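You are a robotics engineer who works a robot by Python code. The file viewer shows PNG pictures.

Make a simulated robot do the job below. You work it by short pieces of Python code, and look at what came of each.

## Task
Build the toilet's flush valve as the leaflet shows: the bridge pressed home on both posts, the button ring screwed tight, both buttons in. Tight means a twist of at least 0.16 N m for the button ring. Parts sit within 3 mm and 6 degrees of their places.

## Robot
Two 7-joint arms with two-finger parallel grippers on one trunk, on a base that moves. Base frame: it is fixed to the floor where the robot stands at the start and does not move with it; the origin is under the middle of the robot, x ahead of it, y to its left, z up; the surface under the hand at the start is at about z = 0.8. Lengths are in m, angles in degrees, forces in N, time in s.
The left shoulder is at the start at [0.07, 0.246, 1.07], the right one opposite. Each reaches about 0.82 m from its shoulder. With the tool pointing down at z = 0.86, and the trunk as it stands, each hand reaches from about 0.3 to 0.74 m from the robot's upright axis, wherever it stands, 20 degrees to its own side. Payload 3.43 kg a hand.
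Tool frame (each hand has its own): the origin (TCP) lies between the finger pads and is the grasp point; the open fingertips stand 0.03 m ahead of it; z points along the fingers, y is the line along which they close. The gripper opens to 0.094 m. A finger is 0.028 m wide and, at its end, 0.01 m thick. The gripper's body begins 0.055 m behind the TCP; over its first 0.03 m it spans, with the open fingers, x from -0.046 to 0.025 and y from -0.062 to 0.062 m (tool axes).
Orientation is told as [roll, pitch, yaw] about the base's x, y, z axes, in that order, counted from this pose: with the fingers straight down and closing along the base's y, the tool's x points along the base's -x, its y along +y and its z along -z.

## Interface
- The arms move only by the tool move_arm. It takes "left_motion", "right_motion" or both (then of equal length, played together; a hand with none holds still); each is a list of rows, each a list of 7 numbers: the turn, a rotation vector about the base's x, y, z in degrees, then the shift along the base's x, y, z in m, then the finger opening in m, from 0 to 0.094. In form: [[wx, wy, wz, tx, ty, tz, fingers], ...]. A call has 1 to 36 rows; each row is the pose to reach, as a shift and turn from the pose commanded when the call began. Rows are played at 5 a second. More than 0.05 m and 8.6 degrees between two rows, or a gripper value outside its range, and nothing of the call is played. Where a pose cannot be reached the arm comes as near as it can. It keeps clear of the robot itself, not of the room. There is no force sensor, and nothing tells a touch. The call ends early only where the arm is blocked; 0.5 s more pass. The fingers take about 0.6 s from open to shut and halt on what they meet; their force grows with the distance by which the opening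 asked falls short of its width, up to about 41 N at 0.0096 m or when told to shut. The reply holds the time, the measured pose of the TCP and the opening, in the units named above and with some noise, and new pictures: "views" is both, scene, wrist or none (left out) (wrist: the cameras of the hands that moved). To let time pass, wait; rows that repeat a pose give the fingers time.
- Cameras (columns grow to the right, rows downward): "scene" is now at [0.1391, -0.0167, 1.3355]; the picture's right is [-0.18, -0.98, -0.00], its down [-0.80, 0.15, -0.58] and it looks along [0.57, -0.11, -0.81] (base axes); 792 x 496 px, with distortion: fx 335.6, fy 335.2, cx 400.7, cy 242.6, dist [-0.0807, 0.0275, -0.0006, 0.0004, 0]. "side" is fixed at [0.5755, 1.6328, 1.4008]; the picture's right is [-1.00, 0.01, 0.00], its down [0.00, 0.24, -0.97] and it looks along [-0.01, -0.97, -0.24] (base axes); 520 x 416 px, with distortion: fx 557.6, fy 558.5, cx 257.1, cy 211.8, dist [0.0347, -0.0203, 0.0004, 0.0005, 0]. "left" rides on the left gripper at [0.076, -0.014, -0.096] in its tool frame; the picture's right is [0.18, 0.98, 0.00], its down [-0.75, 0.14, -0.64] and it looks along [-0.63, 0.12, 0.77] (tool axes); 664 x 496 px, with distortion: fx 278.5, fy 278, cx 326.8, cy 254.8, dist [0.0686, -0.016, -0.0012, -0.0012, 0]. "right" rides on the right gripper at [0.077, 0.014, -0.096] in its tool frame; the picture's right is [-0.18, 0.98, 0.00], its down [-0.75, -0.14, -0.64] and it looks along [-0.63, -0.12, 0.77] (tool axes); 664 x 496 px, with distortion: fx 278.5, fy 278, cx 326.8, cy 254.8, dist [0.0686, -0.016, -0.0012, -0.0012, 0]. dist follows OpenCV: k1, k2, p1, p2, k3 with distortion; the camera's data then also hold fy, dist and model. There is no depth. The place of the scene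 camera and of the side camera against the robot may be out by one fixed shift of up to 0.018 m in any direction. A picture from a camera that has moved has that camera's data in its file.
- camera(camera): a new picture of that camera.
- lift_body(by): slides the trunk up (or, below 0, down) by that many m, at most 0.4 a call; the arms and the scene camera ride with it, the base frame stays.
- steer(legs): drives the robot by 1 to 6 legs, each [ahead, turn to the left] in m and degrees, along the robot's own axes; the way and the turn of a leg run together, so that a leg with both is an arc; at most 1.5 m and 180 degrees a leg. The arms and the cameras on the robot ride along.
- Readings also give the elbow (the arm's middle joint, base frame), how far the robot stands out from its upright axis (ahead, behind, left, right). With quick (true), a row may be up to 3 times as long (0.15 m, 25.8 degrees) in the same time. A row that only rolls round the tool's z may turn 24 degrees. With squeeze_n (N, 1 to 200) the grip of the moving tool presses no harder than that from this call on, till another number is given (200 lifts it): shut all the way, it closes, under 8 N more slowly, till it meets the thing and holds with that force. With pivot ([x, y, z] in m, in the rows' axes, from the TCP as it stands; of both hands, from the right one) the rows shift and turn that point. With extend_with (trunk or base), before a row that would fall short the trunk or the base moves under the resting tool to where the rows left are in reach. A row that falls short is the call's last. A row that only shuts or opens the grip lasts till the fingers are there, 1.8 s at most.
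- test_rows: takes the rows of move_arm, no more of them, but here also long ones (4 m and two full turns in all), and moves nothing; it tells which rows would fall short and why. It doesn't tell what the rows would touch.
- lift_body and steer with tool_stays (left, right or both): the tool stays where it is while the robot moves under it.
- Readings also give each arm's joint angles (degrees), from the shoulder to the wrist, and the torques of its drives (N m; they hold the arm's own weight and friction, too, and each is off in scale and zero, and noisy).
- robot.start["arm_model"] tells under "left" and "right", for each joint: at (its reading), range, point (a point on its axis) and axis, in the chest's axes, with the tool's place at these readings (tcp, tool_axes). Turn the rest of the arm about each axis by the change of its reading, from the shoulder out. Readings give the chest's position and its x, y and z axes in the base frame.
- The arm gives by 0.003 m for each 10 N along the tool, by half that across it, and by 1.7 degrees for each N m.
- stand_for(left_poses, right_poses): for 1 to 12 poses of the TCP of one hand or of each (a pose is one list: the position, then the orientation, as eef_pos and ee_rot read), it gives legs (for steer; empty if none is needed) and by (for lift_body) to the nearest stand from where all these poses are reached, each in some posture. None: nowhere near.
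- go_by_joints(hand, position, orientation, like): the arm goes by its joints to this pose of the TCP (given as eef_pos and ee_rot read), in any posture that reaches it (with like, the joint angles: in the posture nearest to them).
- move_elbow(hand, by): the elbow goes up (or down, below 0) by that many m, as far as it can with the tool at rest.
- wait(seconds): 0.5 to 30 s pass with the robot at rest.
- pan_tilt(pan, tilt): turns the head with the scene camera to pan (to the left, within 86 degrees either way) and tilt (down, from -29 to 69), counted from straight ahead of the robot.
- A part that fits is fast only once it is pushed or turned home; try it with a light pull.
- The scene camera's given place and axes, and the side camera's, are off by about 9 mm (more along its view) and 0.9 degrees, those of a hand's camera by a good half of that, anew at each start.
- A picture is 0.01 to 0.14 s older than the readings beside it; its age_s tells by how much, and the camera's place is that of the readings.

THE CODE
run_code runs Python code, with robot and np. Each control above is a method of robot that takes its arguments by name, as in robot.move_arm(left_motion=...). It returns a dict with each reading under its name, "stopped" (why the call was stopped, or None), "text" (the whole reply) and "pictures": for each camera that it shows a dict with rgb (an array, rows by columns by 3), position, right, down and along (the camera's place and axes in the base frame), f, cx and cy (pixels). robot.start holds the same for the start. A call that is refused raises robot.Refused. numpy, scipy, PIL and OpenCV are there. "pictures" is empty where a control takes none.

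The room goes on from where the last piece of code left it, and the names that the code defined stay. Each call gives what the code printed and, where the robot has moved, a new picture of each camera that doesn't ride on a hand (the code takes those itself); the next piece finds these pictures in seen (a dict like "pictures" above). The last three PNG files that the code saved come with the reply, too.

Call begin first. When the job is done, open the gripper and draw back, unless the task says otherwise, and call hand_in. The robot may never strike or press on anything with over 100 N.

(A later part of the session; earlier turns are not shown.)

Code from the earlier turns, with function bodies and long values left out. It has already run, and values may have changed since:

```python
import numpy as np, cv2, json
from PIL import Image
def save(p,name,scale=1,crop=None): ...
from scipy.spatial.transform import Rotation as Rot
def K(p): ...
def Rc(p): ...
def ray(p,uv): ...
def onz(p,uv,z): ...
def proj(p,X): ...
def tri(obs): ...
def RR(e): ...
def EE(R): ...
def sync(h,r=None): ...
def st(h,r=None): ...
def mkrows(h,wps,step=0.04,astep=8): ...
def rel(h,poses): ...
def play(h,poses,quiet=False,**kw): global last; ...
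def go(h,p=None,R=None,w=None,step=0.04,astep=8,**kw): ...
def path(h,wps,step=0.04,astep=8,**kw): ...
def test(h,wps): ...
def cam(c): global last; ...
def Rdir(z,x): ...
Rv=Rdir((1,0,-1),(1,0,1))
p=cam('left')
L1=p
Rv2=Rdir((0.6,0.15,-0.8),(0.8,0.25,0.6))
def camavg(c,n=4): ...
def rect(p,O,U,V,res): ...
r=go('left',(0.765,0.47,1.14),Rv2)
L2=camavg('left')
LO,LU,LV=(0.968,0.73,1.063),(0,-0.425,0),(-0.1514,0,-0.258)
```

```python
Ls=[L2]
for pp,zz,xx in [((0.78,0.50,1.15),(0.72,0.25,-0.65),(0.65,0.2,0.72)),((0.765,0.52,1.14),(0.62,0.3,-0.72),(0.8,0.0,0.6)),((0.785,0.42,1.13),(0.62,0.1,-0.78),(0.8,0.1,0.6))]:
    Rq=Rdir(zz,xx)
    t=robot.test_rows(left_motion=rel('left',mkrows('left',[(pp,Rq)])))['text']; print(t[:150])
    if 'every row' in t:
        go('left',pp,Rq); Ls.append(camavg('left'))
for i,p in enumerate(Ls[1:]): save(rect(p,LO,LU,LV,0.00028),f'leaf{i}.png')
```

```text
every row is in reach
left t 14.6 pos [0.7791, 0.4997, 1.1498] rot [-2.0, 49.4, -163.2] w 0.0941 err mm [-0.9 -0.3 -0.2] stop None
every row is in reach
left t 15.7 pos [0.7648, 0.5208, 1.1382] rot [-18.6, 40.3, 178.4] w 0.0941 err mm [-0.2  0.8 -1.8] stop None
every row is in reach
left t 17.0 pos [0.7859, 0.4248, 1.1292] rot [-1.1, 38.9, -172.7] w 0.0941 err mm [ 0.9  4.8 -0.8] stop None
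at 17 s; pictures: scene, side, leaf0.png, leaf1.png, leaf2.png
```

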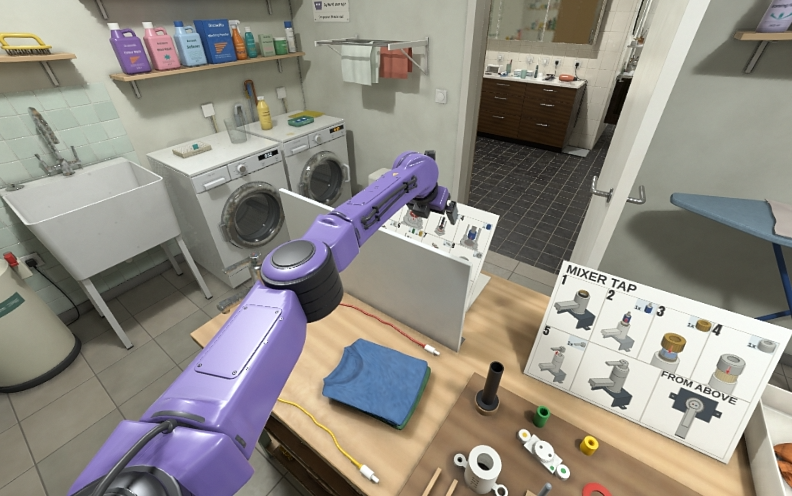

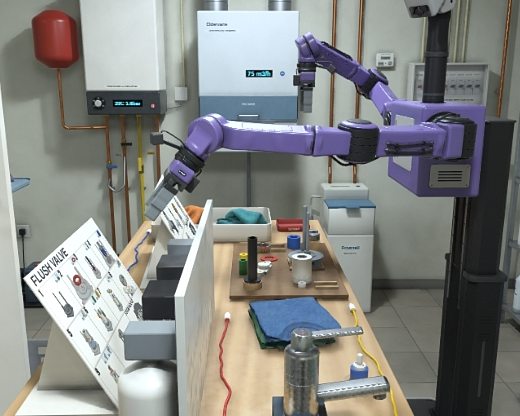

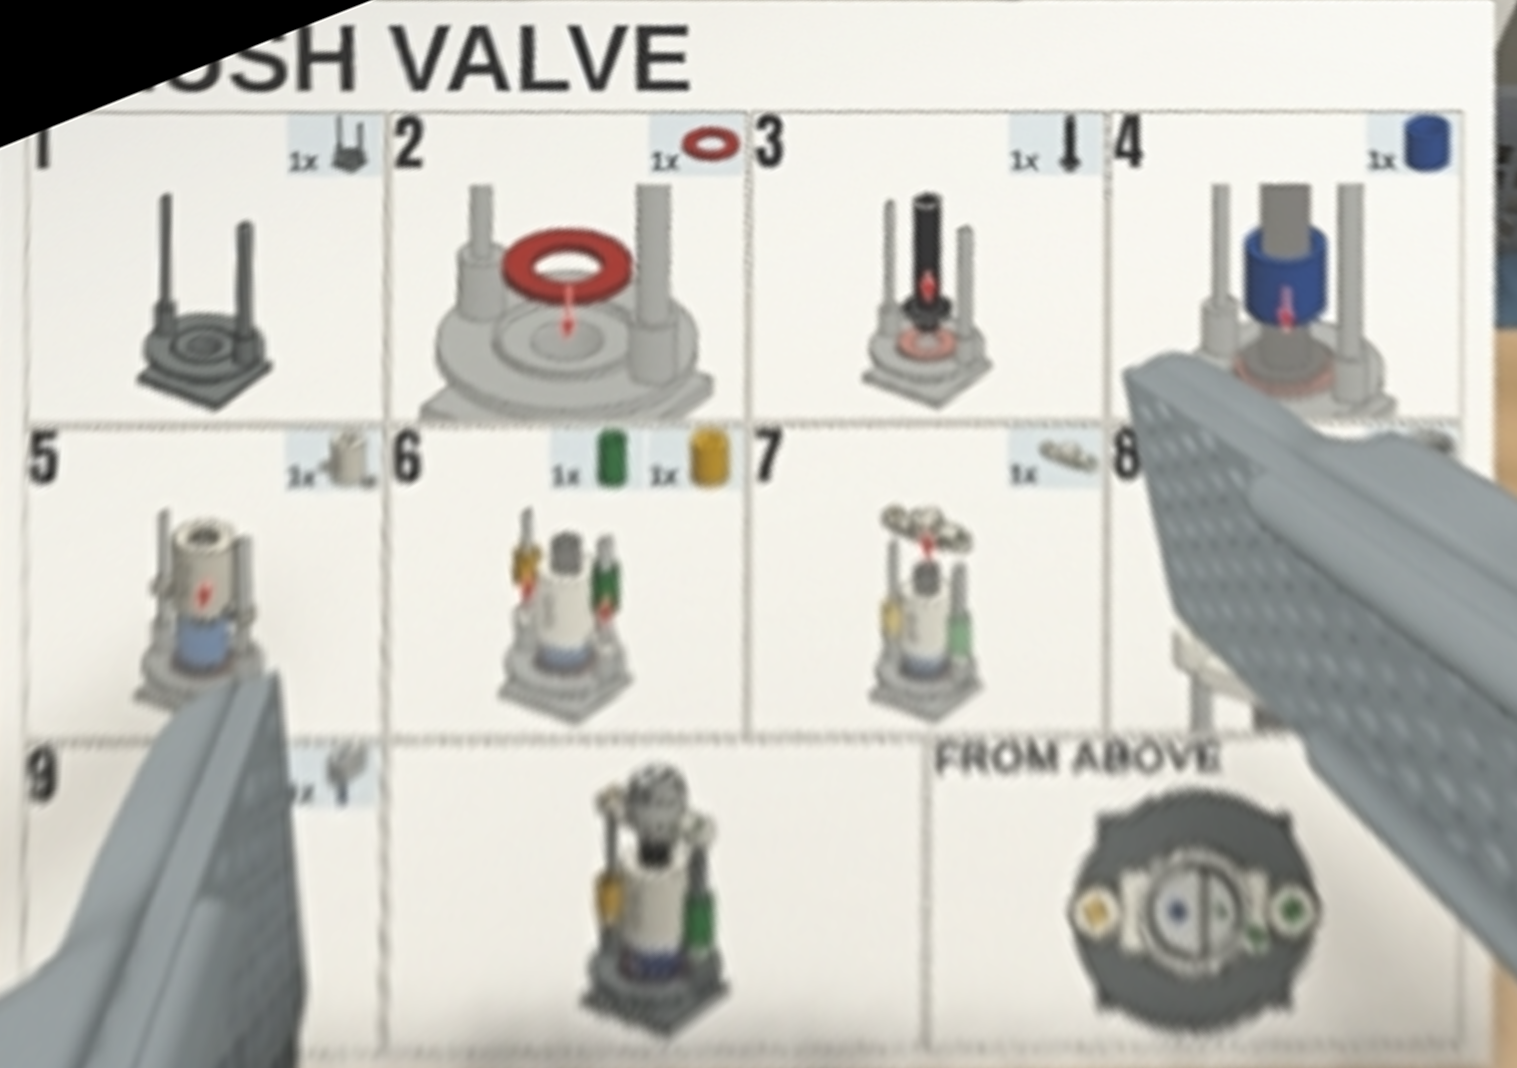

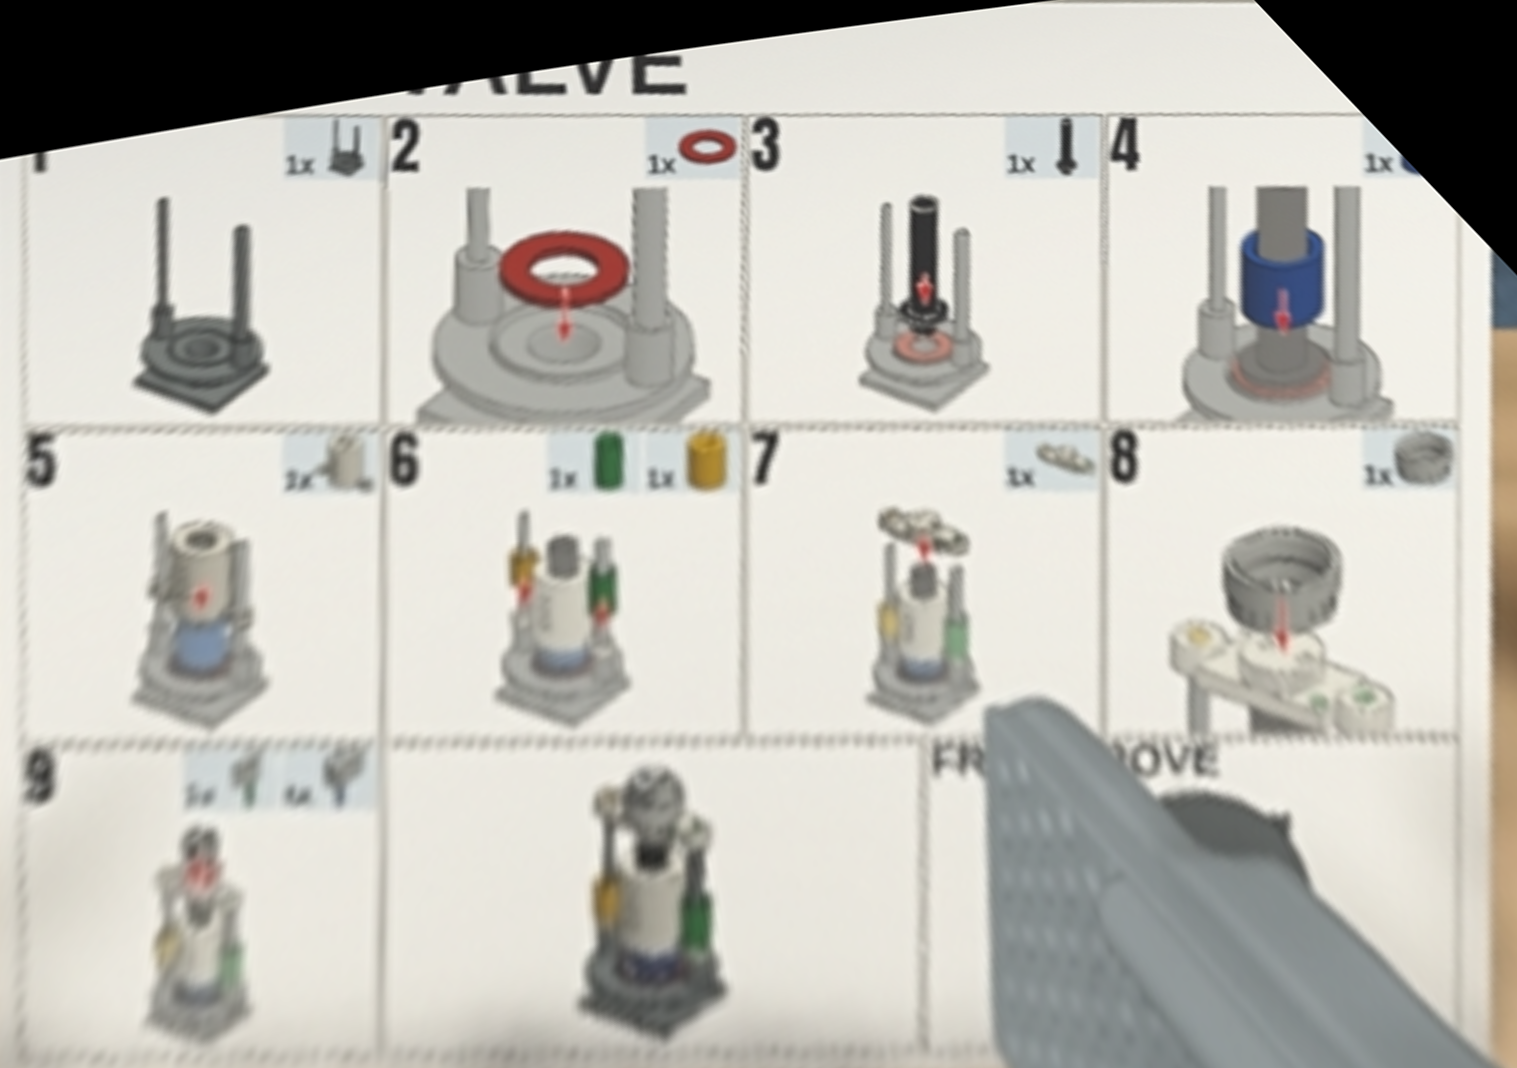

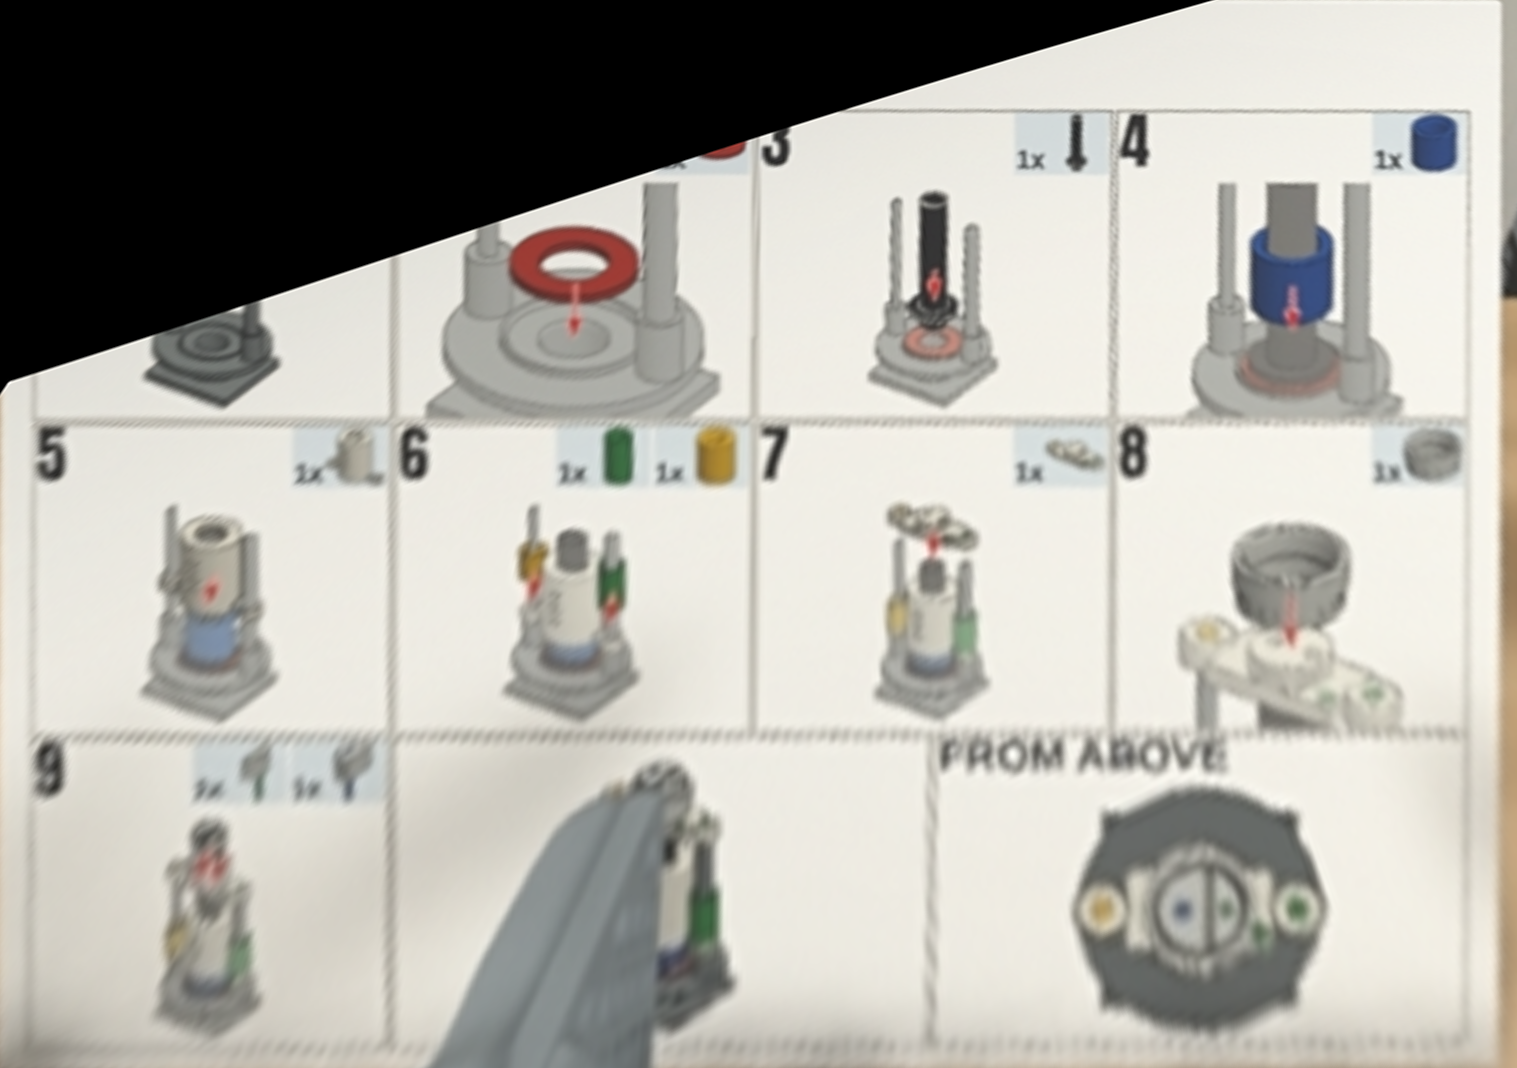

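```python
r=path('left',[((0.75,0.44,1.22),Rv),((0.55,0.40,1.27),(0,0,-179)),((0.48,0.30,1.3),(0,0,-90)),((0.46,0.2,1.3),(0,0,0))])
r=robot.lift_body(by=-0.17); last=r; sync('left'); sync('right')
r=robot.pan_tilt(pan=-10,tilt=56); last=r; print(r['text'])
```

```text
left t 24.3 pos [0.4607, 0.2024, 1.3012] rot [0.0, 0.0, 0.0] w 0.0941 err mm [0.7 2.4 1.2] stop None
clock: 28.5
left_eef_pos: [0.4591, 0.2017, 1.131]
left_ee_rot: [0.0, -0.2, 0.2]
left_width: 0.0941
left_joint angles: [160.3, 32.0, 38.8, 96.3, -3.3, -106.3, 70.0]
left_joint torques: [11.2, -2.59, 4.84, -7.42, 0.22, -0.07, 0.01]
left_elbow: [0.1792, 0.384, 1.312]
right_eef_pos: [0.3832, -0.3402, 1.1422]
right_ee_rot: [0.0, 0.0, 0.1]
right_width: 0.094
right_joint angles: [169.1, 66.7, 43.5, 109.0, -1.8, -140.7, 90.5]
right_joint torques: [6.53, -8.9, 9.65, -5.82, -0.09, 0.06, -0.08]
right_elbow: [0.1175, -0.503, 1.2034]
trunk travel left (down, up): [-0.656, 0.184]
robot x, y, heading: [0.0013, -0.0006, -0.2]
stands out: [0.516, 0.272, 0.463, 0.58]
chest position: [0.0006, -0.0003, 1.0773]
chest axes: [[1.0, 0.0, -0.0001], [0.0, 1.0, 0.0001], [0.0001, -0.0001, 1.0]]
head pan, tilt: [-10.0, 55.9]
at 28 s; pictures: scene, side
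```

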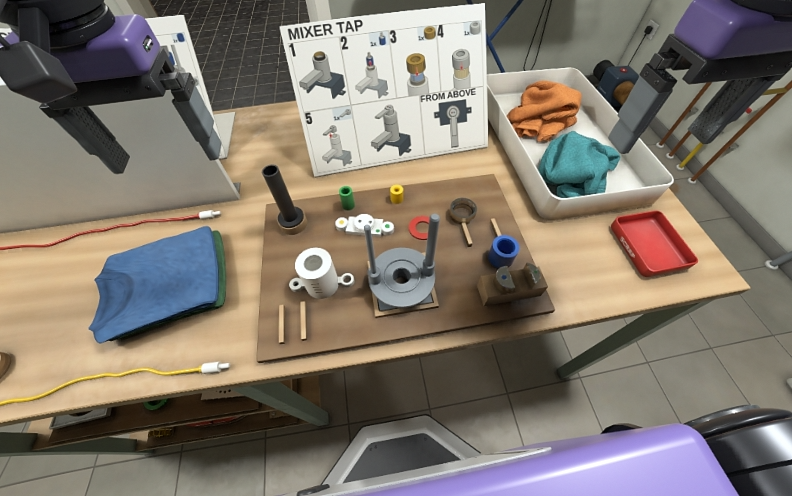

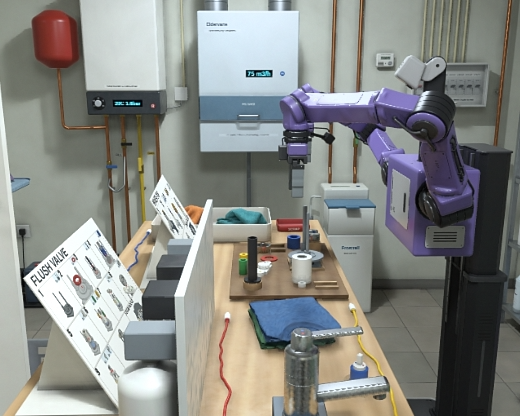

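```python
import pickle
go('left',(0.42,0.30,1.16),(0,0,0))
CR=[]
def sh(h,pp,e,store,n=2):
    t=robot.test_rows(**{h+'_motion':rel(h,mkrows(h,[(pp,e)]))})['text']
    if 'every row' not in t: print('skip',pp,e,t[:160]); return
    r=go(h,pp,e,quiet=True); robot.wait(seconds=0.5); p=camavg(h,n); store.append(p); st(h); print('   j',last[h+'_joint angles'])
for pp,e in [((0.40,-0.20,1.08),(0,0,0)),((0.42,-0.06,1.07),(0,0,0)),((0.52,-0.06,1.05),(0,0,0)),((0.50,-0.12,1.06),(0,0,45)),((0.48,-0.14,1.06),(0,0,90)),((0.48,-0.14,1.06),(-20,0,0))]:
    sh('right',pp,e,CR)
def sheet(ps,name,cols=3,scale=0.8):
    ims=[cv2.resize(p['rgb'] if isinstance(p,dict) else p,None,fx=scale,fy=scale,interpolation=cv2.INTER_AREA if scale<1 else cv2.INTER_CUBIC) for p in ps]
    while len(ims)%cols: ims.append(np.zeros_like(ims[0]))
    Image.fromarray(np.vstack([np.hstack(ims[i:i+cols]) for i in range(0,len(ims),cols)])).save(name)
sheet(CR,'sheet.png')
```

```text
left t 29.7 pos [0.4214, 0.299, 1.1584] rot [-0.6, 0.5, -0.3] w 0.0941 err mm [ 1.4 -1.  -1.6] stop None
right t 31.1 pos [0.3992, -0.1974, 1.0793] rot [-0.1, 0.0, 0.1] w 0.094 err mm [-0.8  2.6 -0.7] stop None
   j [147.2, 51.7, 60.0, 115.5, -15.7, -113.6, 92.7]
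right t 33.0 pos [0.4196, -0.0577, 1.0683] rot [0.0, 0.0, 0.0] w 0.094 err mm [-0.4  2.3 -1.7] stop None
   j [138.1, 26.8, 67.6, 102.9, -16.7, -102.1, 97.0]
right t 34.7 pos [0.5203, -0.0591, 1.048] rot [0.0, 0.1, 0.1] w 0.094 err mm [ 0.3  0.9 -2. ] stop None
   j [127.7, 18.9, 65.7, 81.1, -20.2, -105.3, 86.6]
right t 37.0 pos [0.5002, -0.1187, 1.0598] rot [-0.3, -0.1, 45.0] w 0.094 err mm [ 0.2  1.3 -0.2] stop None
   j [122.5, 33.0, 76.3, 91.3, -24.9, -115.4, 49.3]
right t 39.2 pos [0.4791, -0.1387, 1.0593] rot [-0.2, 0.0, 89.9] w 0.094 err mm [-0.9  1.3 -0.7] stop None
   j [115.8, 39.4, 86.4, 97.7, -25.3, -124.1, 12.9]
right t 42.7 pos [0.4794, -0.1385, 1.0571] rot [-20.1, 0.2, 0.2] w 0.094 err mm [-0.6  1.5 -2.9] stop None
   j [139.2, 21.1, 55.6, 93.3, -17.0, -117.8, 93.5]
at 43 s; pictures: scene, side, sheet.png
```

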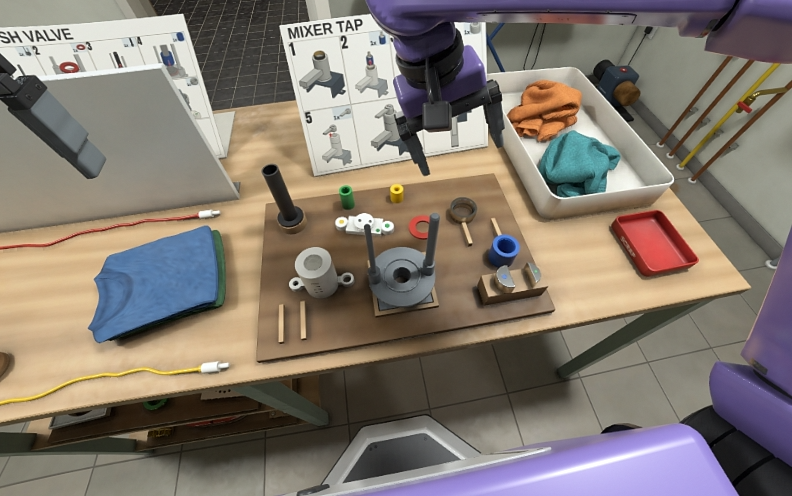

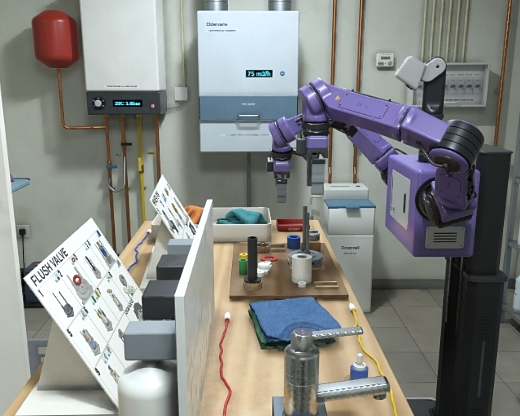

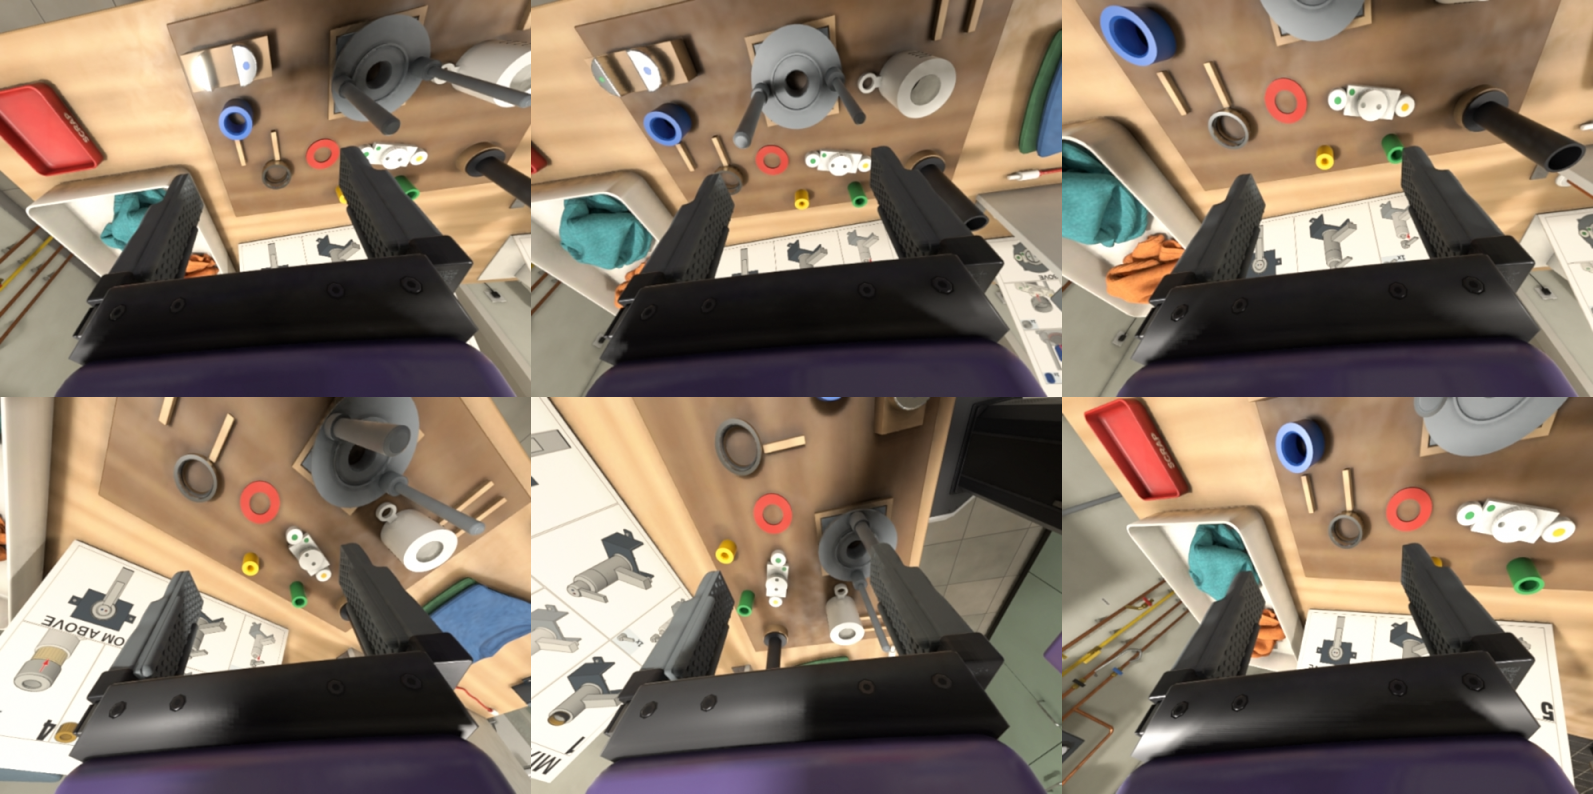

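```python
for pp,e in [((0.50,-0.06,1.05),(0,0,-45)),((0.50,-0.03,1.06),(0,0,-85)),((0.50,-0.08,1.05),(0,20,0)),((0.44,-0.08,1.06),(0,-20,0)),((0.33,-0.10,1.05),(0,0,0)),((0.34,-0.20,1.0),(0,0,0)),((0.44,-0.21,1.0),(0,0,0)),((0.46,-0.20,1.06),(20,0,30)),((0.52,-0.14,1.06),(0,0,140))]:
    sh('right',pp,e,CR)
sheet(CR[6:],'sheet.png')
```

```text
right t 45.1 pos [0.5014, -0.0596, 1.0489] rot [0.0, 0.1, -44.9] w 0.094 err mm [ 1.4  0.4 -1.1] stop None
   j [138.8, 15.6, 52.9, 86.3, -12.7, -94.7, 123.1]
right t 47.2 pos [0.5009, -0.0301, 1.0586] rot [0.2, -0.1, -85.2] w 0.094 err mm [ 0.9 -0.1 -1.4] stop None
   j [144.5, 5.4, 45.2, 81.6, -1.7, -91.2, 157.1]
right t 50.5 pos [0.5014, -0.0785, 1.0484] rot [-0.1, 19.9, 0.1] w 0.094 err mm [ 1.4  1.5 -1.6] stop None
   j [124.0, 16.0, 63.0, 70.3, 5.1, -126.6, 91.5]
right t 52.6 pos [0.4402, -0.0789, 1.0583] rot [0.2, -20.2, -0.1] w 0.094 err mm [ 0.2  1.1 -1.7] stop None
   j [138.9, 34.6, 68.8, 116.1, -43.1, -91.3, 101.9]
right t 54.3 pos [0.3303, -0.0996, 1.0493] rot [0.0, -0.2, 0.0] w 0.094 err mm [ 0.3  0.4 -0.7] stop None
   j [144.2, 40.9, 68.7, 125.8, -17.9, -99.1, 104.6]
right t 56.0 pos [0.3421, -0.1997, 0.9982] rot [0.1, 0.0, 0.1] w 0.094 err mm [ 2.1  0.3 -1.8] stop None
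   j [141.3, 63.0, 60.3, 135.0, -29.2, -105.9, 98.9]
right t 57.7 pos [0.4404, -0.2125, 0.9982] rot [0.0, 0.0, 0.1] w 0.094 err mm [ 0.4 -2.5 -1.8] stop None
   j [133.1, 53.7, 60.1, 114.7, -32.6, -104.4, 86.3]
right t 59.7 pos [0.46, -0.2006, 1.0583] rot [20.0, -0.2, 30.1] w 0.094 err mm [ 0.  -0.6 -1.7] stop None
   j [126.9, 53.5, 70.2, 98.9, -11.1, -112.7, 51.5]
right t 63.7 pos [0.5192, -0.1404, 1.0594] rot [0.0, 0.1, 140.0] w 0.094 err mm [-0.8 -0.4 -0.6] stop None
   j [105.0, 34.5, 97.8, 87.6, -27.2, -135.6, -33.5]
at 64 s; pictures: scene, side, sheet.png
```

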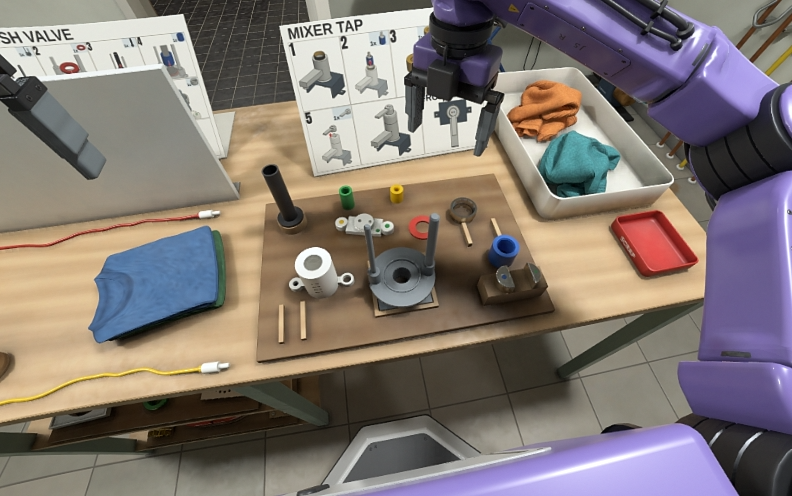

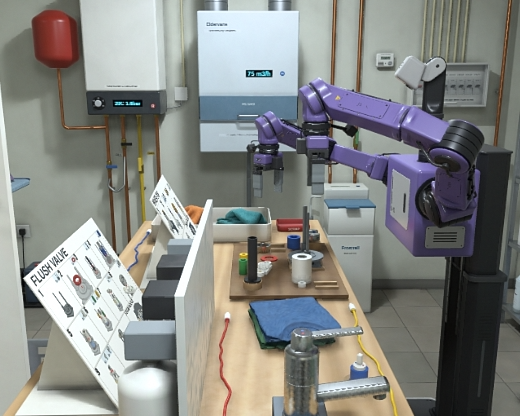

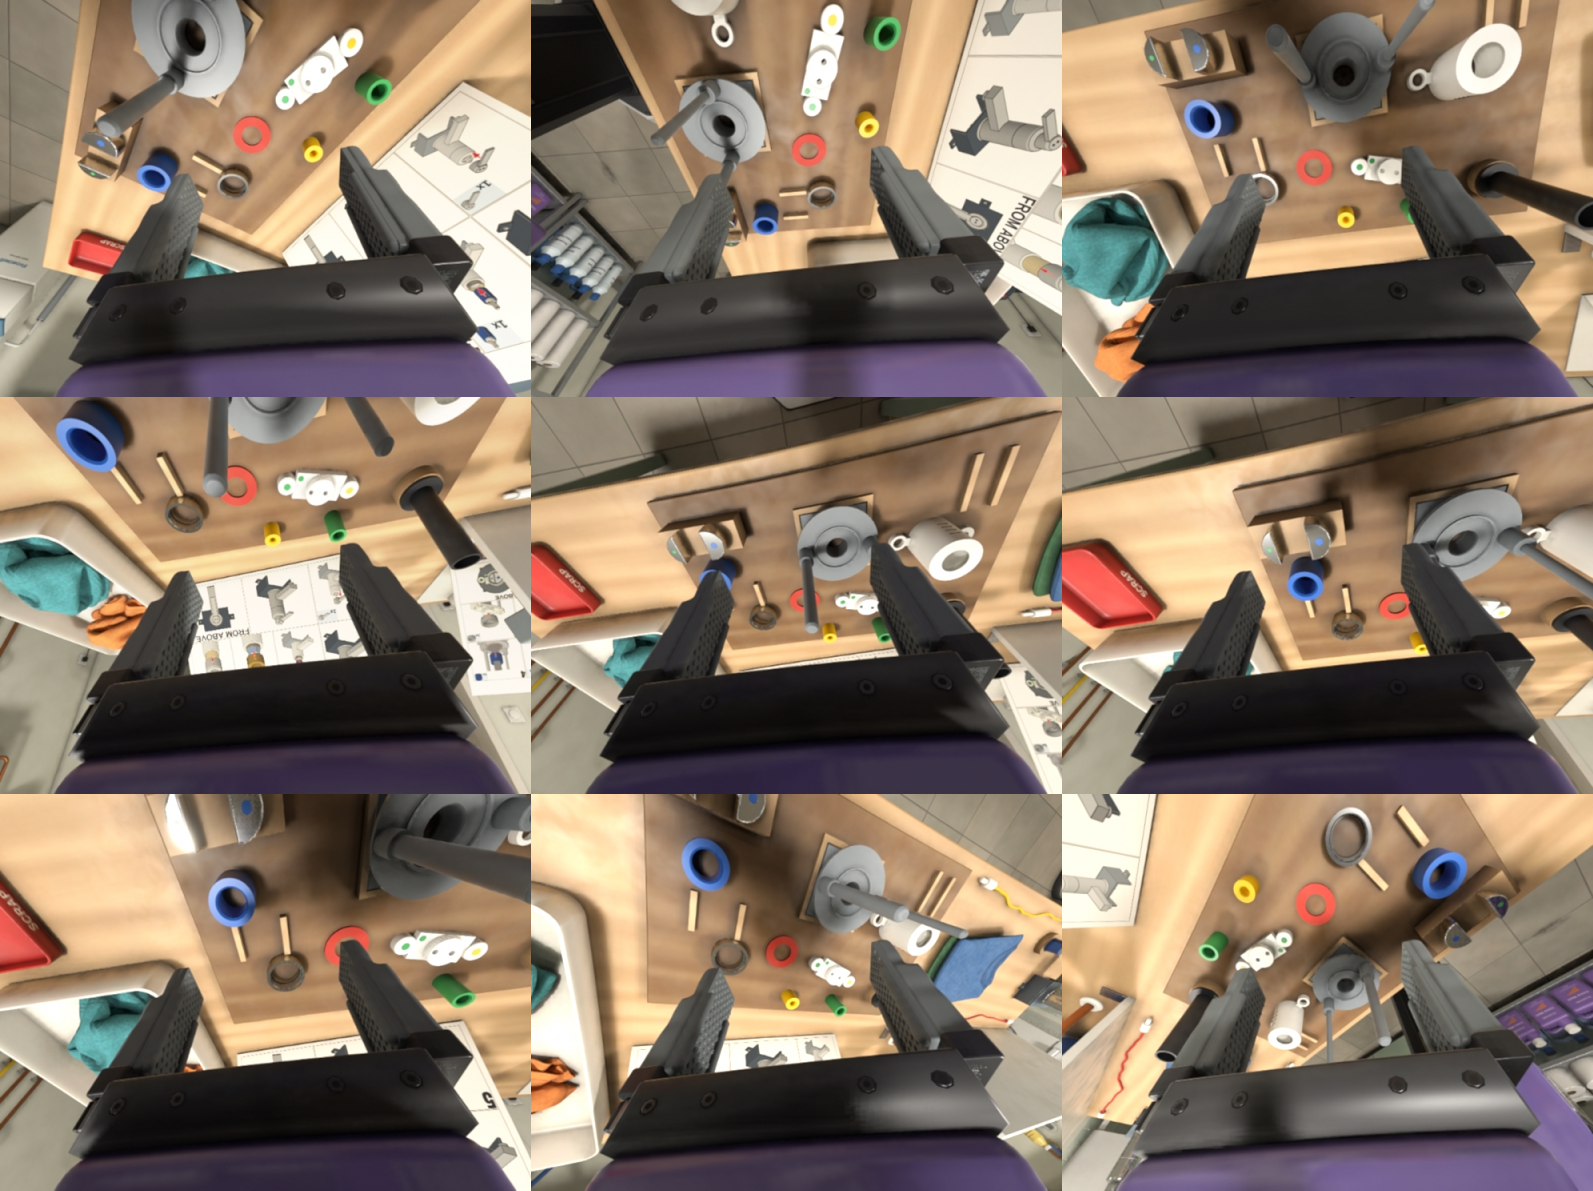

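```python
from scipy.optimize import least_squares
from scipy import ndimage as ndi
pts={'g':tri([(CR[2],(345,125)),(CR[6],(356,124))])[0],'g2':tri([(CR[2],(357.5,116)),(CR[6],(361,102.5))])[0],'y':tri([(CR[2],(428.7,132.5)),(CR[6],(439,54))])[0],
 'bb':tri([(CR[8],(169,61)),(CR[11],(320,181))])[0],'bg':tri([(CR[8],(112.5,74)),(CR[11],(260,190))])[0]}
print(pts)
def score(im,k):
    im=im.astype(float);R,G,B=im[...,0],im[...,1],im[...,2]
    if k in('g','g2','bg'): return G-np.maximum(R,B)*0.5-np.minimum(R,B)*0.5
    if k=='y': return np.minimum(R,G)-B
    if k=='bb': return B-(R+G)/2
def blob(p,k,uv,rad=5):
    u,v=np.round(uv).astype(int);W=14
    H_,W_=p['rgb'].shape[:2]
    if u<W or v<W or u>=W_-W or v>=H_-W: return None
    s=score(p['rgb'][v-W:v+W+1,u-W:u+W+1],k)
    yy,xx=np.mgrid[-W:W+1,-W:W+1]
    g=ndi.gaussian_filter(s,1.); g2=np.where(xx**2+yy**2<=rad**2,g,-1e3)
    i=np.unravel_index(g2.argmax(),g2.shape); pk=g[i]
    if pk<(25 if k!='y' else 90): return None
    lab,n=ndi.label(g>pk*0.55); m=lab==lab[i]
    if m.sum()>160 or m[0].any() or m[-1].any() or m[:,0].any() or m[:,-1].any(): return None
    w=np.clip(g-pk*0.55,0,pk*0.3)*m
    return np.array([u+(w*xx).sum()/w.sum(),v+(w*yy).sum()/w.sum()])
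def corr(p,x):
    q=dict(p);R=Rc(p);q['position']=np.array(p['position'])+R@x[:3];R2=R@Rot.from_rotvec(x[3:6]).as_matrix()
    q['right'],q['down'],q['along']=R2.T;return q
def calib(C,pts,x0=np.zeros(6),fix=False,rad=5):
    obs=[]
    for i,p in enumerate(C):
        for k in pts:
            uv=proj(corr(p,x0),pts[k])[0];b=blob(p,k,uv,rad)
            if b is not None: obs.append((i,k,b))
    ks=list(pts)
    def f(x):
        P=dict(zip(ks,x[6:].reshape(-1,3))) if not fix else pts
        Q=[corr(p,x) for p in C]
        return np.concatenate([proj(Q[i],P[k])[0]-b for i,k,b in obs])
    s=least_squares(f,np.r_[x0,np.concatenate([pts[k] for k in ks])] if not fix else x0,loss='soft_l1',f_scale=0.4,x_scale=0.001)
    e=f(s.x).reshape(-1,2)
    cov=np.linalg.pinv(s.jac.T@s.jac)*0.3**2
    print('n',len(obs),'rms',np.sqrt((e**2).mean()),'med',np.median(np.abs(e)),'x',s.x[:3]*1000,np.degrees(s.x[3:6]),'sd',np.sqrt(np.diag(cov))[:3]*1000)
    for i in range(len(C)): print(i,[(k,np.round(ee,1).tolist()) for (j,k,b),ee in zip(obs,e) if j==i])
    return s.x[:6],(dict(zip(ks,s.x[6:].reshape(-1,3))) if not fix else pts)
xr,pts=calib(CR,pts,rad=7); xr,pts=calib(CR,pts,xr,rad=3); print(pts)
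```

```text
{'g': array([ 0.5228, -0.0429,  0.8592]), 'g2': array([ 0.5208, -0.0289,  0.8404]), 'y': array([0.5466, 0.0361, 0.8565]), 'bb': array([ 0.3641, -0.2097,  0.8738]), 'bg': array([ 0.3643, -0.2637,  0.8726])}
n 46 rms 2.128003827410185 med 0.4507299250693819 x [-2.7593 -0.1432 -3.2575] [ 0.6604  0.0595 -0.1499] sd [0.641  0.8337 0.4793]
0 [('g2', [-0.0, 0.6]), ('bb', [-0.2, 0.5])]
1 [('g', [0.3, -0.4]), ('g2', [0.1, -0.7]), ('y', [0.5, -0.8]), ('bb', [0.2, -1.6]), ('bg', [0.3, -1.0])]
2 [('g', [-0.6, -0.1]), ('g2', [-1.0, 0.2]), ('y', [-0.6, -0.1])]
3 [('g', [0.8, 0.4]), ('g2', [0.2, -0.1]), ('y', [0.7, 0.2])]
4 [('g', [-7.1, -8.9]), ('g2', [-0.2, 0.9]), ('y', [-0.0, 1.3])]
5 [('g', [1.0, -0.2]), ('g2', [0.3, -0.5])]
6 [('g', [-1.5, 0.7]), ('g2', [-1.3, 0.8]), ('y', [-1.9, 0.6]), ('bb', [-0.4, 0.7]), ('bg', [-0.4, 1.0])]
7 [('g', [-0.0, -0.1]), ('g2', [0.6, -0.6]), ('y', [0.3, -0.8]), ('bg', [0.8, -0.3])]
8 [('g', [0.9, -0.7]), ('g2', [0.6, -0.5]), ('bb', [0.0, -0.4]), ('bg', [-0.2, 0.0])]
9 [('g', [0.2, 0.4]), ('g2', [-0.3, -0.2]), ('y', [-0.3, 0.0])]
10 [('g', [0.4, 0.5]), ('g2', [-0.1, -0.1]), ('bb', [0.4, -0.9]), ('bg', [0.6, -0.5])]
11 [('bb', [-0.5, -0.0]), ('bg', [-0.1, 0.6])]
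12 [('g2', [-0.6, 0.4]), ('bb', [0.2, 0.5])]
13 [('g', [-10.5, 2.9]), ('g2', [0.2, 0.0])]
14 [('g', [4.0, -11.0]), ('g2', [-0.3, 0.3])]
n 54 rms 0.5704094718264946 med 0.3667349533043023 x [-2.455  -0.3059 -3.5348] [ 0.622  -0.031  -0.1379] sd [0.4484 0.6543 0.3552]
0 [('g', [-0.4, 1.0]), ('g2', [0.1, 0.5]), ('y', [0.5, 0.4]), ('bb', [-0.1, 0.4])]
1 [('g', [0.2, -0.7]), ('g2', [0.2, -0.7]), ('y', [0.5, -0.8]), ('bb', [0.3, -1.4]), ('bg', [0.3, -0.9])]
2 [('g', [-0.8, 0.2]), ('g2', [-1.0, 0.4]), ('y', [-0.8, -0.0])]
3 [('g', [0.1, -0.1]), ('g2', [0.2, -0.1]), ('y', [0.6, 0.0])]
4 [('g', [-0.1, 0.6]), ('g2', [-0.1, 0.7]), ('y', [0.1, 0.9])]
5 [('g', [0.3, -0.3]), ('g2', [0.2, -0.5]), ('y', [1.1, -0.8])]
6 [('g', [-1.1, 0.9]), ('g2', [-1.1, 1.0]), ('y', [-2.0, 0.9]), ('bb', [-0.4, 0.9]), ('bg', [-0.4, 1.2])]
7 [('g', [0.7, -0.5]), ('g2', [0.9, -0.5]), ('y', [0.5, -0.5]), ('bg', [0.9, -0.2])]
8 [('g', [0.7, -0.4]), ('g2', [0.7, -0.4]), ('bb', [0.0, -0.6]), ('bg', [-0.3, -0.2])]
9 [('g', [-0.2, -0.1]), ('g2', [-0.3, -0.1]), ('y', [-0.5, -0.1])]
10 [('g', [0.0, -0.1]), ('g2', [0.0, -0.1]), ('bb', [0.6, -0.8]), ('bg', [0.8, -0.4])]
11 [('y', [-0.2, 0.3]), ('bb', [-0.4, 0.1]), ('bg', [-0.1, 0.7])]
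12 [('g', [-0.5, 0.4]), ('g2', [-0.7, 0.4]), ('y', [-0.5, 0.2]), ('bb', [0.1, 0.3])]
13 [('g', [0.3, -0.1]), ('g2', [0.3, 0.0])]
14 [('g', [-0.0, 0.3]), ('g2', [-0.1, 0.2]), ('bb', [-0.0, -0.1]), ('bg', [-0.1, -0.3])]
{'g': array([ 0.5243, -0.0459,  0.8315]), 'g2': array([ 0.5186, -0.0265,  0.8284]), 'y': array([0.5494, 0.0408, 0.8314]), 'bb': array([ 0.358 , -0.2114,  0.8778]), 'bg': array([ 0.3584, -0.2653,  0.8783])}
at 64 s; pictures: none, as the robot has not moved
```

```python
for p in CR:
    rd=p['rd'];R=RR(rd['right_ee_rot']);t=np.array(rd['right_eef_pos'])
    print(R.inv().apply(p['position']-t)*1000,(R.inv()*Rot.from_matrix(Rc(p))).as_euler('xyz',degrees=True),rd['robot x, y, heading'])
r=robot.camera(camera='right');print(r.keys(),r['text'])
for i in range(4):
    r=robot.wait(seconds=0.5);p=cam('right');print(r['right_eef_pos'],r['right_ee_rot'],p['position'],p['along'],blob(p,'g',proj(corr(p,xr),pts['g'])[0]))
```

```text
[ 76.8761  13.5663 -96.2238] [-39.8617   0.0945 100.6238] [0.0013, -0.0006, -0.2]
[ 76.6  13.4 -97.2] [-39.9652   0.0324 100.5221] [0.0013, -0.0006, -0.2]
[ 78.1458  13.2361 -96.6638] [-40.0602   0.1043 100.6439] [0.0013, -0.0006, -0.2]
[ 77.4744  13.9267 -95.2096] [-40.0205   0.1752 100.7172] [0.0013, -0.0006, -0.2]
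[ 77.9262  14.6309 -95.4517] [-39.8947   0.0667 100.5927] [0.0013, -0.0006, -0.2]
[ 76.1418  13.0194 -95.8466] [-39.9048  -0.1028 100.7485] [0.0013, -0.0006, -0.2]
[ 76.2998  13.7801 -96.367 ] [-39.8649   0.0354 100.5583] [0.0013, -0.0006, -0.2]
[ 76.2983  13.4848 -97.3868] [-39.9265  -0.0697 100.5116] [0.0013, -0.0006, -0.2]
[ 77.4845  12.8039 -95.4463] [-39.9487   0.0703 100.7181] [0.0013, -0.0006, -0.2]
[ 76.7819  13.8582 -98.3149] [-39.7331   0.0148 100.4388] [0.0013, -0.0006, -0.2]
[ 77.4634  13.2    -96.571 ] [-39.8628  -0.0922 100.4605] [0.0013, -0.0006, -0.2]
[ 78.6761  13.9056 -96.3759] [-40.0305  -0.0637 100.6194] [0.0013, -0.0006, -0.2]
[ 77.4751  14.3352 -96.4   ] [-40.0239  -0.0028 100.5859] [0.0013, -0.0006, -0.2]
[ 77.3604  14.082  -98.2814] [-39.8775  -0.0238 100.7176] [0.0013, -0.0006, -0.2]
[ 76.6942  15.2841 -94.7663] [-39.9819  -0.0443 100.6832] [0.0013, -0.0006, -0.2]
dict_keys(['stopped', 'text', 'taken', 'pictures']) taken
[0.5197, -0.1402, 1.059] [0.0, 0.1, 139.9] [ 0.5681 -0.2012  1.1542] [-0.4056  0.4967 -0.7672] [277.2985 182.1452]
[0.5196, -0.1401, 1.059] [0.0, 0.1, 139.9] [ 0.5681 -0.2011  1.1543] [-0.4057  0.4966 -0.7673] [277.2233 182.0904]
[0.5197, -0.1401, 1.0591] [0.0, 0.1, 139.9] [ 0.5681 -0.2011  1.1543] [-0.4056  0.4966 -0.7673] [277.2738 182.0866]
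[0.5197, -0.1401, 1.0591] [0.0, 0.1, 139.9] [ 0.5681 -0.2011  1.1543] [-0.4056  0.4966 -0.7673] [277.2199 182.0851]
at 66 s; pictures: scene, side
```

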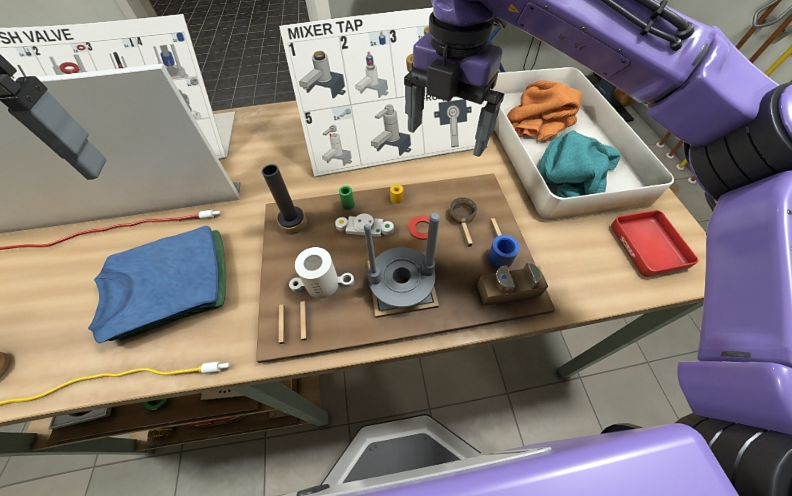

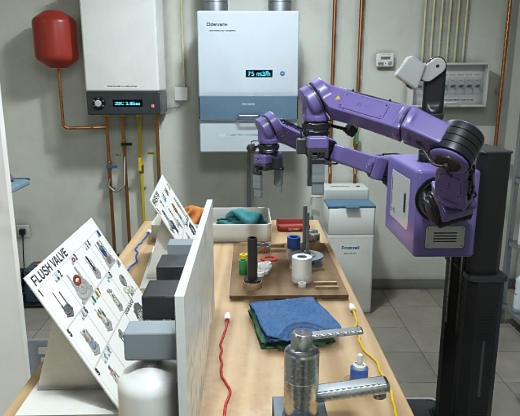

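```python
def wait(s=0.5):
    global last
    last=robot.wait(seconds=s); return last
def sh(h,pp,e,store,n=2):
    t=robot.test_rows(**{h+'_motion':rel(h,mkrows(h,[(pp,e)]))})['text']
    if 'every row' not in t: print('skip',pp,e,t[:160]); return
    r=go(h,pp,e,quiet=True); wait(1.0); p=camavg(h,n); store.append(p); st(h); print('   j',last[h+'_joint angles'])
obs=[]
for i,p in enumerate(CR):
    for k in pts:
        b=blob(p,k,proj(corr(p,xr),pts[k])[0],3)
        if b is not None: obs.append((i,k,b))
ks=list(pts)
AM=robot.start['arm_model']
def fk(h,q,chest=np.zeros(3)):
    m=AM[h];R=Rot.identity();t=np.zeros(3);axs=[];ps=[]
    for a0,pt,ax,a in zip(m['at'],m['point'],m['axis'],q):
        pt=np.array(pt);ax=np.array(ax)/np.linalg.norm(ax)
        axs.append(R.apply(ax));ps.append(R.apply(pt)+t+chest)
        r=Rot.from_rotvec(ax*np.radians(a-a0))
        t=t+R.apply(pt-r.apply(pt));R=R*r
    T=np.array(m['tool_axes']).T;u,s,vt=np.linalg.svd(T)
    return R.apply(m['tcp'])+t+chest,R*Rot.from_matrix(u@vt),np.array(axs),np.array(ps)
for p in CR[:15:2]:
    rd=p['rd'];t,R,_,_=fk('right',rd['right_joint angles'],np.array(rd['chest position']))
    print((t-rd['right_eef_pos'])*1000,(R*RR(rd['right_ee_rot']).inv()).as_rotvec(degrees=True),rd['chest position'])
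def jointcorr(p,h,dq):
    rd=p['rd'];_,_,axs,ps=fk(h,rd[h+'_joint angles'],np.array(rd['chest position']))
    w=(axs*dq[:,None]).sum(0);dt=(np.cross(axs,p['position']-ps)*dq[:,None]).sum(0)
    q=dict(p);q['position']=p['position']+dt;r=Rot.from_rotvec(w)
    for k in('right','down','along'):q[k]=r.apply(p[k])
    return q
for mode in ('intr','joint','both'):
    def f(x):
        P=dict(zip(ks,x[6:21].reshape(-1,3)));Q=[]
        for p in CR:
            q=dict(p)
            if mode!='intr': q=jointcorr(q,'right',x[26:33])
            q=corr(q,x)
            if mode!='joint':
                q['f']=p['f']*(1+x[21]);q['fy']=p['fy']*(1+x[22]);q['cx']=p['cx']+x[23]*280;q['cy']=p['cy']+x[24]*280;q['dist']=p['dist']+np.array([x[25],0,0,0,0])
            Q.append(q)
        return np.r_[np.concatenate([proj(Q[i],P[k])[0]-b for i,k,b in obs]),x[21:26]/0.02*0.3,x[26:33]/0.01*0.3]
    s=least_squares(f,np.r_[xr,np.concatenate([pts[k] for k in ks]),np.zeros(12)],x_scale=0.001)
    e=s.fun[:-12];print(mode,np.sqrt((e**2).mean()),s.x[:3]*1000,np.degrees(s.x[3:6]),s.x[21:26],np.degrees(s.x[26:]),s.x[6:9])
```

```text
[ 0.3555 -1.1568 -0.7628] [-0.0455  0.1194  0.0007] [0.0008, -0.0016, 1.0752]
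[-2.1345 -0.2805 -0.9374] [-0.0472 -0.009  -0.0515] [-0.0013, 0.0003, 1.0741]
[-0.2107  0.5759 -1.5317] [-0.0183 -0.039   0.0357] [-0.0007, 0.0004, 1.0754]
[-0.9341 -0.0684 -1.2656] [-0.0527 -0.0452  0.0174] [-0.0006, 0.0002, 1.0759]
[-0.8876  0.551  -0.5539] [ 0.0488 -0.0394 -0.1008] [-0.0007, 0.0003, 1.0751]
[-0.8334  0.988  -1.9534] [ 0.0401 -0.032   0.0409] [-0.0006, 0.0004, 1.0751]
[-1.3837  1.2987 -1.4602] [-0.1051  0.0896  0.005 ] [-0.0012, 0.0001, 1.0759]
[ 0.4316  2.1008 -1.2576] [-0.0407 -0.009  -0.0215] [0.0004, 0.0007, 1.0767]
intr 0.5166640060939083 [-3.002   0.6082 -2.3701] [ 0.293  -0.0945 -0.1693] [-0.002  -0.0084 -0.0035  0.0062 -0.0095] [0. 0. 0. 0. 0. 0. 0.] [ 0.5243 -0.0459  0.8321]
joint 0.4915523184496092 [-1.7834  0.1478 -4.2293] [ 0.666   0.0331 -0.6761] [ 0. -0.  0.  0. -0.] [-0.8596 -0.0928  0.0482 -0.2186 -0.0102  0.2582  0.1481] [ 0.5218 -0.0435  0.8249]
both 0.4634108037293632 [-2.0574  0.9152 -3.5923] [ 0.1927 -0.0041 -0.6959] [-0.0022 -0.0068 -0.0022  0.0097 -0.0065] [-0.7133 -0.1221  0.0768 -0.178  -0.0448  0.2687  0.1758] [ 0.5223 -0.0433  0.8264]
at 66 s; pictures: none, as the robot has not moved
```

```python
go('right',(0.50,-0.10,1.06),(0,0,60),quiet=True)
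T=[]
P0=np.array((0.50,-0.07,1.05))
def resid(p,x):
    q=corr(p,x);out=[]
    for k in pts:
        uv=proj(q,pts[k])[0];b=blob(p,k,uv,3)
        if b is not None: out.append((k,np.round(uv-b,2).tolist()))
    return out
for d in [(0.02,0,0),(-0.02,0,0),(0,0.02,0),(0,-0.02,0),(0,0,0.02),(0,0,-0.012)]:
    go('right',P0+d,(0,0,0),quiet=True); go('right',P0,(0,0,0),step=0.01,quiet=True); a=np.array(last['right_eef_pos']); wait(1.0); p=camavg('right',2);T.append(p)
    print(d,(a-P0)*1000,(np.array(last['right_eef_pos'])-P0)*1000,last['right_ee_rot'],resid(p,xr))
```

```text
(0.02, 0, 0) [ 0.2  1.7 -1.2] [ 0.   1.7 -1.2] [0.0, 0.3, -0.1] [('g', [0.25, 0.09]), ('g2', [0.12, 0.21]), ('y', [0.02, -0.15])]
(-0.02, 0, 0) [-0.1  1.7 -2.9] [ 0.   1.8 -2.8] [0.1, 0.3, -0.1] [('g', [0.78, -1.52]), ('g2', [0.81, -1.54]), ('y', [1.02, -1.62])]
(0, 0.02, 0) [ 1.3  0.4 -2. ] [ 0.5 -0.3 -2.7] [0.1, 0.3, -0.1] [('g', [-0.54, -0.12]), ('g2', [-0.66, -0.05]), ('y', [-0.72, -0.27])]
(0, -0.02, 0) [-0.5 -0.6 -4.4] [-0.4 -0.4 -4.3] [0.1, 0.3, -0.1] [('g', [-0.21, 0.87]), ('g2', [-0.26, 0.99]), ('y', [-0.36, 0.68])]
(0, 0, 0.02) [-1.1  0.6 -1.9] [-0.8  0.8 -2.4] [0.1, 0.3, -0.1] [('g', [-0.73, 0.47]), ('g2', [-0.8, 0.69]), ('y', [-0.8, 0.59])]
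(0, 0, -0.012) [ 0.3  1.8 -1.5] [ 0.2  2.3 -2. ] [0.1, 0.3, -0.1] [('g', [0.53, 0.09]), ('g2', [0.53, 0.13]), ('y', [0.54, -0.02])]
at 87 s; pictures: scene, side
```

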